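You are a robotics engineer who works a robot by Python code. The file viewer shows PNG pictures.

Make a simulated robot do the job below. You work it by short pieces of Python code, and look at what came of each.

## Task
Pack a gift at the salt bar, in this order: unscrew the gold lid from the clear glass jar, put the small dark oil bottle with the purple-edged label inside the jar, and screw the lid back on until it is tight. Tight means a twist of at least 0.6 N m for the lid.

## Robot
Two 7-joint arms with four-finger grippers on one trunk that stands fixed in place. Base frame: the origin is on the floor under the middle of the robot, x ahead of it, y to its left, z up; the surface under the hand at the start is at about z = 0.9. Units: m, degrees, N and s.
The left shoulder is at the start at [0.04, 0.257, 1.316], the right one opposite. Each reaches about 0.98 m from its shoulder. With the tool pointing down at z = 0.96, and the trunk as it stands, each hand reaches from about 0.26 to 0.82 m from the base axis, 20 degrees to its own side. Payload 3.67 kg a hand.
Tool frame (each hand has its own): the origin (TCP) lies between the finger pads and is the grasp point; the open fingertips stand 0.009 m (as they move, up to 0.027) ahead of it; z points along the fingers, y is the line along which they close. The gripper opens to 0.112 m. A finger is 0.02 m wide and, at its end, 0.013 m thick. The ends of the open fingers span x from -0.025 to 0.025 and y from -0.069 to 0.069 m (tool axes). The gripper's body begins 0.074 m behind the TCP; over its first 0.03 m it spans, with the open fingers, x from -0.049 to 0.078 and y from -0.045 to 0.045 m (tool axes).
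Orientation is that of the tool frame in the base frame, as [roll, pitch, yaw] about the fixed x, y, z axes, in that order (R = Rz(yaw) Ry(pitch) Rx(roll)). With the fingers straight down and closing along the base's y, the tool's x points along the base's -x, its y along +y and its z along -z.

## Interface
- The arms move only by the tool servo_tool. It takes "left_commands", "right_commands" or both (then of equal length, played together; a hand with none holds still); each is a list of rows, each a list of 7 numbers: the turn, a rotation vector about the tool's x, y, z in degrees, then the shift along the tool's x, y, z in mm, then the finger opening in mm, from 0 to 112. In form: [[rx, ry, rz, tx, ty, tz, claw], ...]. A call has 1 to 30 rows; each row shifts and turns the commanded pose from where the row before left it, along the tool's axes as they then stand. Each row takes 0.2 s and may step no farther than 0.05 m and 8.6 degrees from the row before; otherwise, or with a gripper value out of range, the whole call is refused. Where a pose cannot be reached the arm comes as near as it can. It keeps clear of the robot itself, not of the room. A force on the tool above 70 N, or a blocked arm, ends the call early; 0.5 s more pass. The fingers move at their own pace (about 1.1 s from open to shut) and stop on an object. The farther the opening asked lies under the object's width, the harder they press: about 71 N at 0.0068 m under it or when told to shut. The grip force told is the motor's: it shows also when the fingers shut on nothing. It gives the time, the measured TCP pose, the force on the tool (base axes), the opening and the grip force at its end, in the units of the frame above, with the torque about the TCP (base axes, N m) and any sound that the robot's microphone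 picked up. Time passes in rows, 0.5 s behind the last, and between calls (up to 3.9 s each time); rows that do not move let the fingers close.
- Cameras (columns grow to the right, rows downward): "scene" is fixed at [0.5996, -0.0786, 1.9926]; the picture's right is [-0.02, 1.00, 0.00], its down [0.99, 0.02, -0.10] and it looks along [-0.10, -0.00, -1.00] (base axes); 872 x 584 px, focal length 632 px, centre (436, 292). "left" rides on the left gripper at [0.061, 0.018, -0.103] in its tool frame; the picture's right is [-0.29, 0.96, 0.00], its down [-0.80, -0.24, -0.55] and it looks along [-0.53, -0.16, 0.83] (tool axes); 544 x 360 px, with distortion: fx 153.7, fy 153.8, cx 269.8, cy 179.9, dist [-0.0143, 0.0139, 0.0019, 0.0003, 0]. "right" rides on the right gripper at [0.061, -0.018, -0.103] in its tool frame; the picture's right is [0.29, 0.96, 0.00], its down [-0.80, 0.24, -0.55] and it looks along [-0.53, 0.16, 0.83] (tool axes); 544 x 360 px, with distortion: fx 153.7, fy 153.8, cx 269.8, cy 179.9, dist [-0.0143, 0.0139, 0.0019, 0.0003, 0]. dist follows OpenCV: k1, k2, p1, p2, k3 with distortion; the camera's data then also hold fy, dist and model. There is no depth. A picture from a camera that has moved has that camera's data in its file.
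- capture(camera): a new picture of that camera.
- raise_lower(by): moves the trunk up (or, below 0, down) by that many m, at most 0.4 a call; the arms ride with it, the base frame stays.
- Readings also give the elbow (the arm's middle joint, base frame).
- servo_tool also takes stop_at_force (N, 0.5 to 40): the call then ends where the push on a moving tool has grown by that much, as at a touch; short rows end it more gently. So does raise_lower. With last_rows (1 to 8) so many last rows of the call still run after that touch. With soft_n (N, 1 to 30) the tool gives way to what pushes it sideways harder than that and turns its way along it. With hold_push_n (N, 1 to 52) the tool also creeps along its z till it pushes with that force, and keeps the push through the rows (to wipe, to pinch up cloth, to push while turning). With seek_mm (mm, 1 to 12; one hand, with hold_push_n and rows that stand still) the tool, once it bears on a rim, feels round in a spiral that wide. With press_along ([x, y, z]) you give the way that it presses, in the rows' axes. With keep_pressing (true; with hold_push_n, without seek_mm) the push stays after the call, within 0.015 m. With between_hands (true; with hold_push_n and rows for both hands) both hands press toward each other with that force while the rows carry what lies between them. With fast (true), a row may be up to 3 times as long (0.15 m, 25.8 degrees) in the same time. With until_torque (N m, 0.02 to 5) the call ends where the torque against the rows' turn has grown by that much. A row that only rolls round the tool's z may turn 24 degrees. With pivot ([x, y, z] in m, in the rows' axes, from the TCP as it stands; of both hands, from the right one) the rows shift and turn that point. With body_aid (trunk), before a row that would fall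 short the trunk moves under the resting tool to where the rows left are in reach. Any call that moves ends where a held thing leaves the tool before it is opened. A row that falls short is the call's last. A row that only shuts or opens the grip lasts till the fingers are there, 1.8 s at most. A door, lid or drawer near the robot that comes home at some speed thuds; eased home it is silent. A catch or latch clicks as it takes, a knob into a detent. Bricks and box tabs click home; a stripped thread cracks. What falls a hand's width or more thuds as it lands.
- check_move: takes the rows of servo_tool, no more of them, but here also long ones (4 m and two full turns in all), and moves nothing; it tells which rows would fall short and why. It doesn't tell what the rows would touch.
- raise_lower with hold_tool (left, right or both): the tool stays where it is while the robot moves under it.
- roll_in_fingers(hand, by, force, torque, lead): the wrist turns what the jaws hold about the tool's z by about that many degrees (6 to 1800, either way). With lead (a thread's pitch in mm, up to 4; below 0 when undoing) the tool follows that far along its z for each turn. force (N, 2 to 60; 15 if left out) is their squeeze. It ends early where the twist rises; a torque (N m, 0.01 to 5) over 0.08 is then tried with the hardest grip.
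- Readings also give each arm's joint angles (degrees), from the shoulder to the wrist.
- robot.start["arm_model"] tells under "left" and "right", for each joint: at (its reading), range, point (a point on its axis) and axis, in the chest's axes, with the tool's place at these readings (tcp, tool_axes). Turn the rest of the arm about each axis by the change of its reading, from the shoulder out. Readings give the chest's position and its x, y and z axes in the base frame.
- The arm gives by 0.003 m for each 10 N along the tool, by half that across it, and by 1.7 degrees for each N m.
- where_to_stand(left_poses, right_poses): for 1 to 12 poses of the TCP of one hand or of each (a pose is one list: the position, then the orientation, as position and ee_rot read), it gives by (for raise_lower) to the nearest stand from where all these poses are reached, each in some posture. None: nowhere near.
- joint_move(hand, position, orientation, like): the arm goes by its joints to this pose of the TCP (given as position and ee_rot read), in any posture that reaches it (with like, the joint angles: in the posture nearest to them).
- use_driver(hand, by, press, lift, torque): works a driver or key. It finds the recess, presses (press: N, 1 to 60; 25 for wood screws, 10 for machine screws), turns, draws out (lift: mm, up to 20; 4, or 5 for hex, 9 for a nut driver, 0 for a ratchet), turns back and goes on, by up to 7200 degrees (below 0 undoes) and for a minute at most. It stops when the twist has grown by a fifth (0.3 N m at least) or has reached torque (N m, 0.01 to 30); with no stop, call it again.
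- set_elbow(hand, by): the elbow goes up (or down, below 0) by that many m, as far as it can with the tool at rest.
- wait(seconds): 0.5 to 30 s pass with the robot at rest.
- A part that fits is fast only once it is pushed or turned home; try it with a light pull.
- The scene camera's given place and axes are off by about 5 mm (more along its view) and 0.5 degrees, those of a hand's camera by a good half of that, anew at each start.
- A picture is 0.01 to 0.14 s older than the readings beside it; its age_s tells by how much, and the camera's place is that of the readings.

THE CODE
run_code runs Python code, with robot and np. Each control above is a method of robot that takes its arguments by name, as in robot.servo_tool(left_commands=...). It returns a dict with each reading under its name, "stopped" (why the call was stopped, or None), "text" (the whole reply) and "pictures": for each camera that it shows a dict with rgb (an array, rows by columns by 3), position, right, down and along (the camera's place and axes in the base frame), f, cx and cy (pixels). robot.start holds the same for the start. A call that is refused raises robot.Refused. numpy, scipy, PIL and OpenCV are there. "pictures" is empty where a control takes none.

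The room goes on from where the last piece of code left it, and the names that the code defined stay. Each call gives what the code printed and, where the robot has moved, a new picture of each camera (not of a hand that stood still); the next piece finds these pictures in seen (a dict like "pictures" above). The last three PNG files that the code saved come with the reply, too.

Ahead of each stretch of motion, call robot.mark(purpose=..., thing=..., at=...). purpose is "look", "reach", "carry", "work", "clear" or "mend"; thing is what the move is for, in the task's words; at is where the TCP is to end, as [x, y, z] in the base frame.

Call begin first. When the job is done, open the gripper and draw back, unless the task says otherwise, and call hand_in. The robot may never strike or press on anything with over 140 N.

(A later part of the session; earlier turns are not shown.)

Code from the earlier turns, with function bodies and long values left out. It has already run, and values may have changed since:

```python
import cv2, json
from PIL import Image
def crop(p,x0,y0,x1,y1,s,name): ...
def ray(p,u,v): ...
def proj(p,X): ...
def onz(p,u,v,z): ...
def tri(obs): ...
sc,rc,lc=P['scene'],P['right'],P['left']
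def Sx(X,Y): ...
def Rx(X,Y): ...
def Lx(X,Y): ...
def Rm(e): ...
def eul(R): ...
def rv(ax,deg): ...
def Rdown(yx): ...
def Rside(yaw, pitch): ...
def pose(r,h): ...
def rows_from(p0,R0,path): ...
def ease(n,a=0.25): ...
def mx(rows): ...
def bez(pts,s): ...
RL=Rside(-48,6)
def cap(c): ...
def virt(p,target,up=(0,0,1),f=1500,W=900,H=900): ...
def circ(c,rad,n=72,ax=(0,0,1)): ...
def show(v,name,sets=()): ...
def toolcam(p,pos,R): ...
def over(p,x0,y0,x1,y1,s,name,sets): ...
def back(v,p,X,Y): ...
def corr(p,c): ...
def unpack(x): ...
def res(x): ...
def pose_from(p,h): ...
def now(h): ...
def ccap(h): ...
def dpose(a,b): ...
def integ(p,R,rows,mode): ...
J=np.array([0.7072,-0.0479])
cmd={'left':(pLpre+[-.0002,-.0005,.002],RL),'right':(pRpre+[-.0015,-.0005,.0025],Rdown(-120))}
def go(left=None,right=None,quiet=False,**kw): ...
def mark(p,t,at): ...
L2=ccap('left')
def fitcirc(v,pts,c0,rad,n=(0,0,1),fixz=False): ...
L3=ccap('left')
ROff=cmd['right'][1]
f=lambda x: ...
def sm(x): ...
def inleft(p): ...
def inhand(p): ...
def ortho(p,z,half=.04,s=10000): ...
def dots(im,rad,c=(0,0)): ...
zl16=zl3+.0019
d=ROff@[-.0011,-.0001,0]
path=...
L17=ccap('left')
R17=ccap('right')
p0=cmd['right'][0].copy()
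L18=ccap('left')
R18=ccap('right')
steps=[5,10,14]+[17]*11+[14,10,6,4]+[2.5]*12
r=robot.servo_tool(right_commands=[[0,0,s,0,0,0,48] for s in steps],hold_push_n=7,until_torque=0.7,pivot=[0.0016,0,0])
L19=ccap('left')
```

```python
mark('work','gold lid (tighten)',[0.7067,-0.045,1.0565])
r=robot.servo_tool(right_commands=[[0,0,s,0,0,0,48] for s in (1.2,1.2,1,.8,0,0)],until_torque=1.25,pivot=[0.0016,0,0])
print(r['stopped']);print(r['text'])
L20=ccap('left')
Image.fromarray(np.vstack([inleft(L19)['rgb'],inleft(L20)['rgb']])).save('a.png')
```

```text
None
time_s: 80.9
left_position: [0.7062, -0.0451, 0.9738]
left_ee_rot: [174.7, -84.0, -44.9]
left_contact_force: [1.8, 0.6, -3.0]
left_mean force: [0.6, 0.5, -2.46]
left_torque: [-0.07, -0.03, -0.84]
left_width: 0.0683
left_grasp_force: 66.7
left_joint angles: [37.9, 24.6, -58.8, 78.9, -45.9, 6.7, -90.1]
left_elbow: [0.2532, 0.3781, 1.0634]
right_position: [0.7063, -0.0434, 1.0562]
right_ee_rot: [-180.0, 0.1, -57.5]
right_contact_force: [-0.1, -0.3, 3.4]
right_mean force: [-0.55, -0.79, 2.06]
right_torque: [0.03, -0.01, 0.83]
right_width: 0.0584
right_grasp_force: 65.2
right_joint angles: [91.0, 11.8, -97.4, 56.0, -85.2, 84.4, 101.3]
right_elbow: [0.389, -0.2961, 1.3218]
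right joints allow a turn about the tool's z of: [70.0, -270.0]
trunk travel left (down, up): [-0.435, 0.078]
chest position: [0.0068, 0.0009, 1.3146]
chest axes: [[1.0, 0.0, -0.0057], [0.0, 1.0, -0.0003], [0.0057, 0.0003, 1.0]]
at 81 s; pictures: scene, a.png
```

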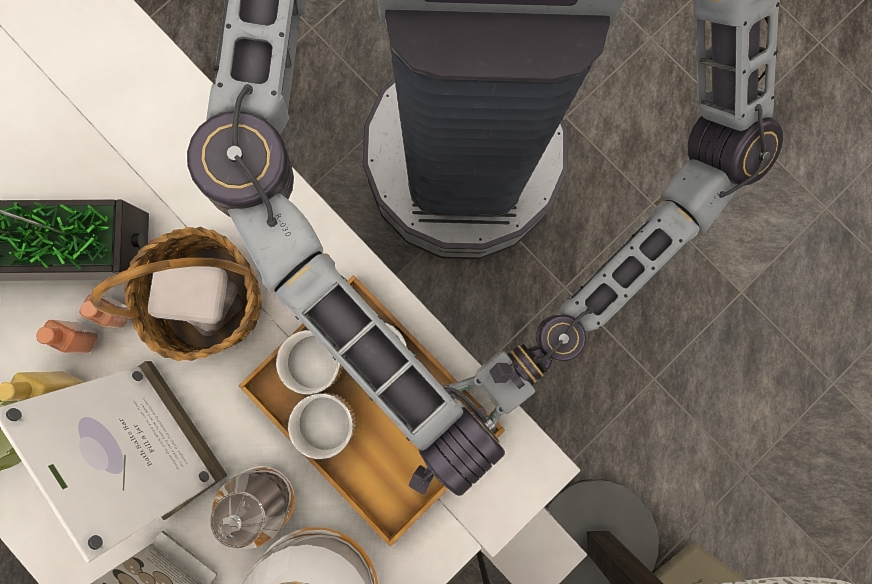

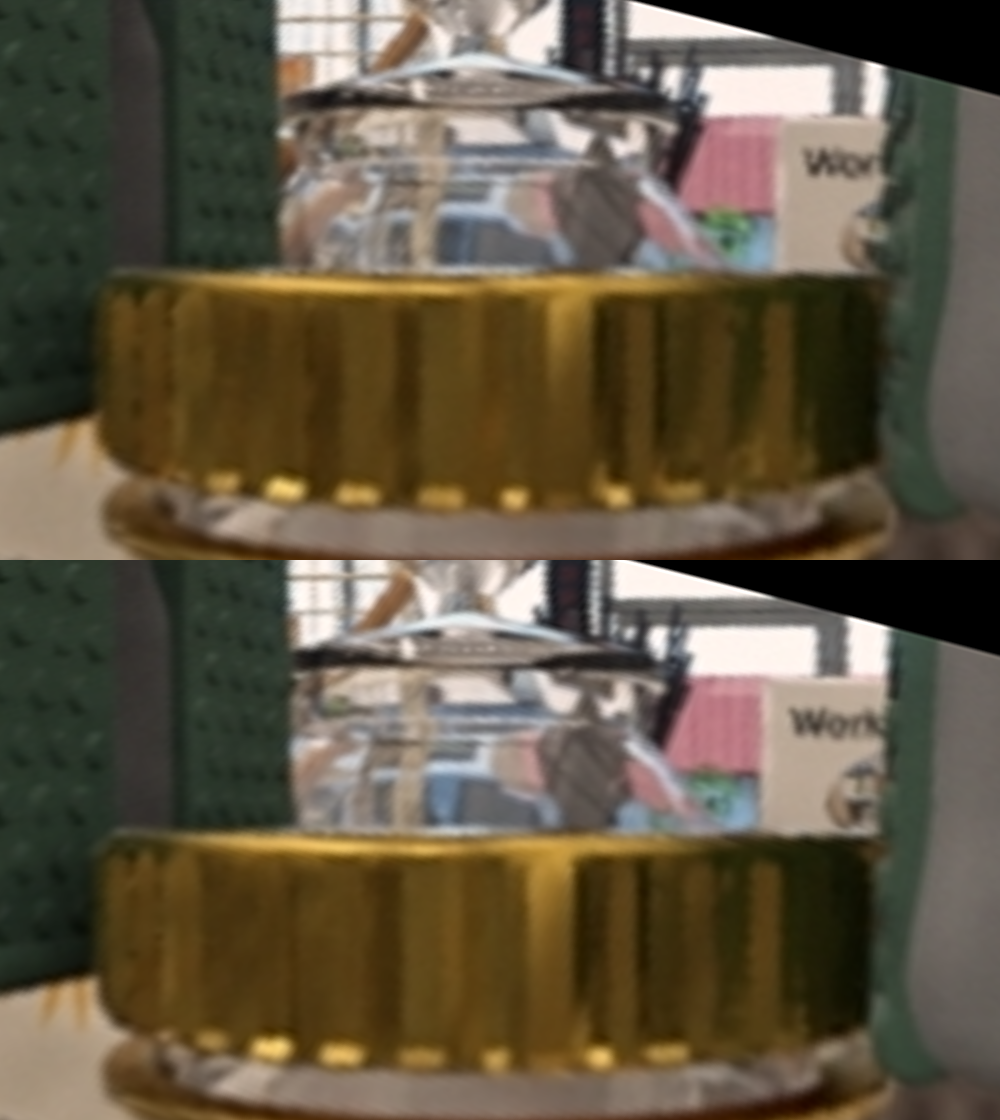

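```python
pr0=np.array(r['right_position']);Rr0=Rdown(-58.8);pl0=np.array([.7068,-.0455,.9737])
cmd['right']=(pr0,Rr0);cmd['left']=(pl0,RL)
prE=pr0+[-.12,-.10,.15];plE=pl0-RL[:,2]*.15+[0,0,.04]
pathR=[(pr0,Rr0,w) for w in(62,72,82)]+[(bez([pr0,pr0+[0,0,.11],prE],t),Rr0,min(112,82+5*(i+1))) for i,t in enumerate(ease(12,.3))]
pathL=[(pl0,RL,w) for w in(58,58,72,84,94)]+[(bez([pl0,pl0-RL[:,2]*.11,plE],t),RL,min(112,94+5*(i+1))) for i,t in enumerate(ease(10,.3))]
ck=robot.check_move(left_commands=rows_from(*cmd['left'],pathL),right_commands=rows_from(*cmd['right'],pathR))['text'];print(ck)
mark('clear','gold lid and clear glass jar',prE)
r=go(pathL,pathR)
L21=ccap('left');S21=ccap('scene')
show(virt(L21,[*J,.975],f=1200),'a.png')
dd=np.abs(cv2.GaussianBlur(S21['rgb'],(3,3),0).astype(int)-cv2.GaussianBlur(sc['rgb'],(3,3),0).astype(int)).max(2)
Image.fromarray(np.clip(dd*4,0,255).astype(np.uint8)).save('b.png')
```

```text
every row is in reach
stopped: None
time_s: 85.6
left_position: [0.6103, 0.0662, 1.0275]
left_ee_rot: [174.7, -83.9, -43.9]
left_contact_force: [-0.1, -0.7, -0.1]
left_torque: [-0.02, 0.02, 0.03]
left_width: 0.1119
left_grasp_force: 0.1
left_joint angles: [30.5, 50.6, -56.9, 107.7, -43.0, 1.2, -84.3]
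left_elbow: [0.1799, 0.5114, 1.1125]
right_position: [0.5876, -0.1442, 1.2044]
right_ee_rot: [-180.0, -0.1, -58.6]
right_contact_force: [-0.1, -0.3, 0.0]
right_torque: [0.01, 0.01, -0.01]
right_width: 0.1116
right_grasp_force: 0.1
right_joint angles: [103.2, 38.7, -91.5, 93.2, -79.5, 96.0, 113.5]
right_elbow: [0.3266, -0.4498, 1.3832]
left joints allow a turn about the tool's z of: [120.0, -360.0]
right joints allow a turn about the tool's z of: [60.0, -280.0]
trunk travel left (down, up): [-0.435, 0.078]
chest position: [0.0056, -0.0003, 1.314]
chest axes: [[1.0, 0.0, -0.0047], [0.0, 1.0, -0.0003], [0.0047, 0.0003, 1.0]]
left read-cmd [ 3.3198  0.8389 -1.8793] [-0.3165  0.4708 -1.1705]
right read-cmd [ 1.3 -0.8 -1.8] [-0.0854 -0.052   0.2   ]
at 86 s; pictures: scene, right, left, a.png, b.png
```

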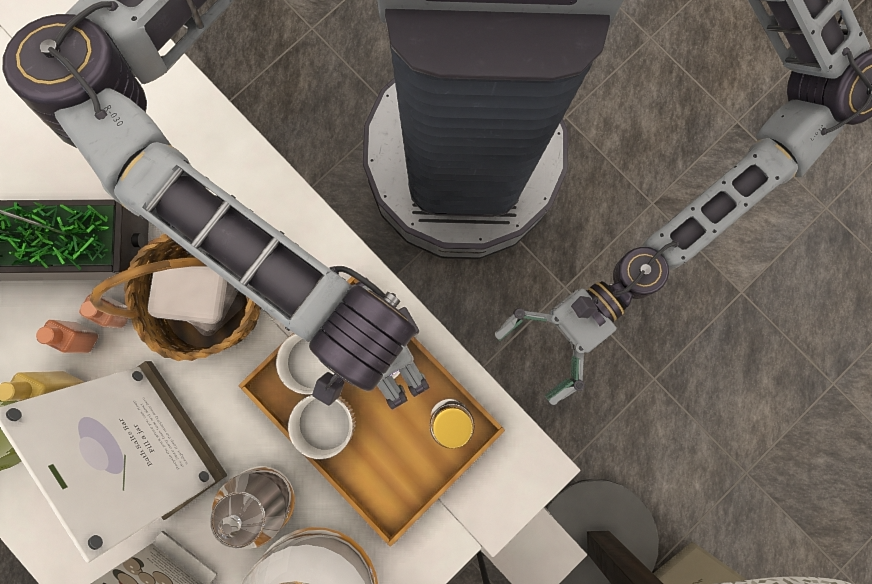

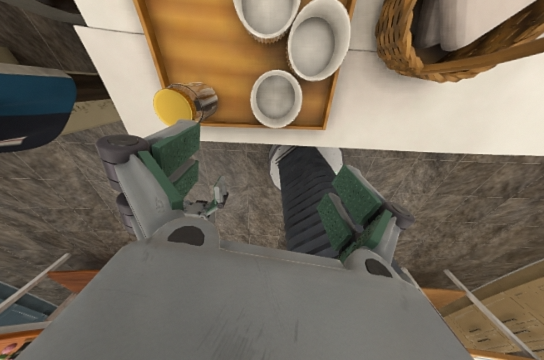

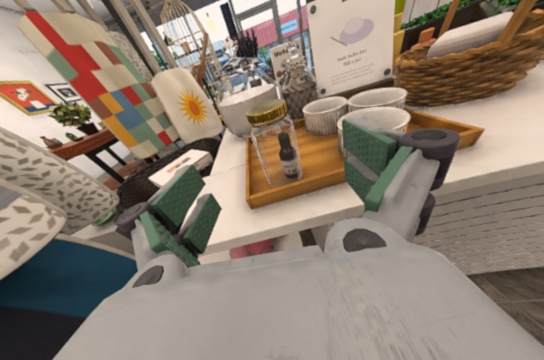

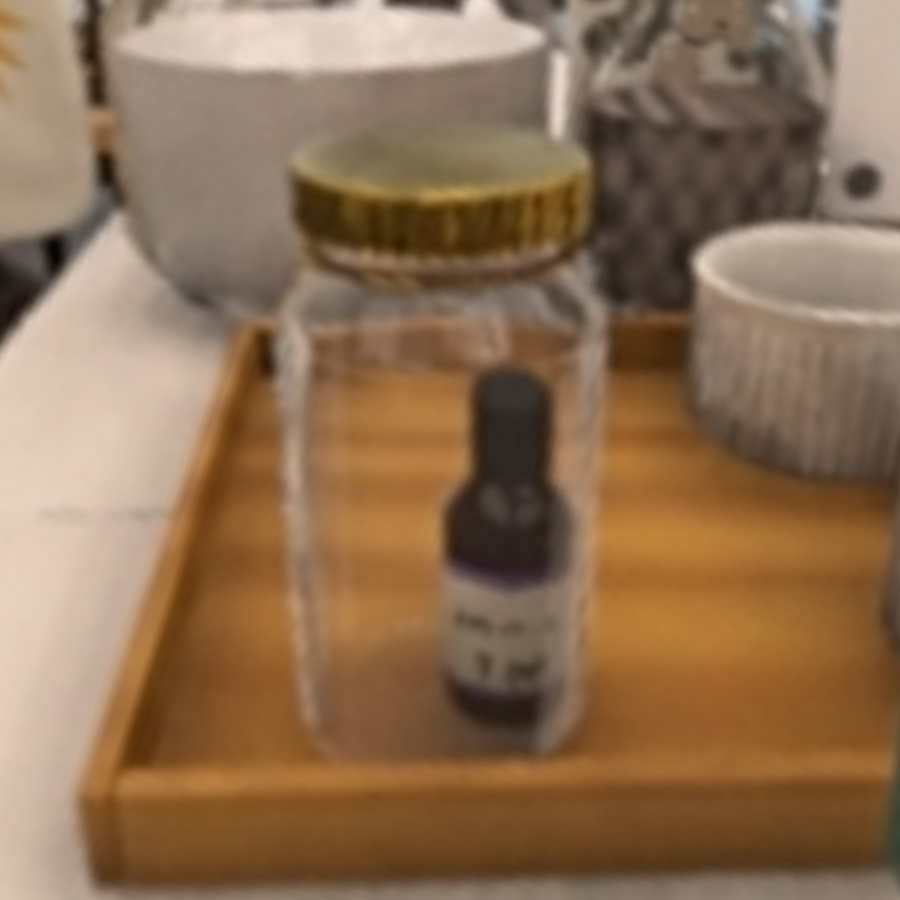

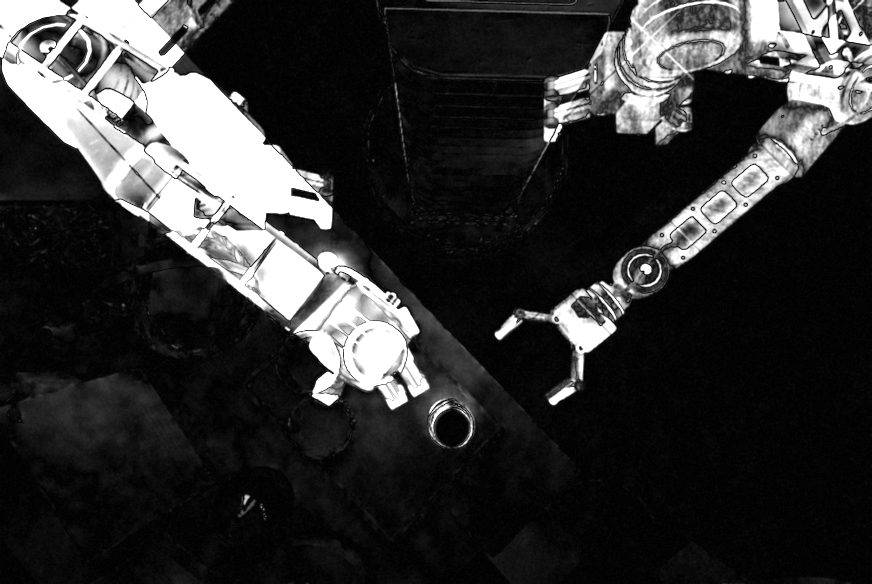

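Request:
hand_in()

```text
Handed in.
```

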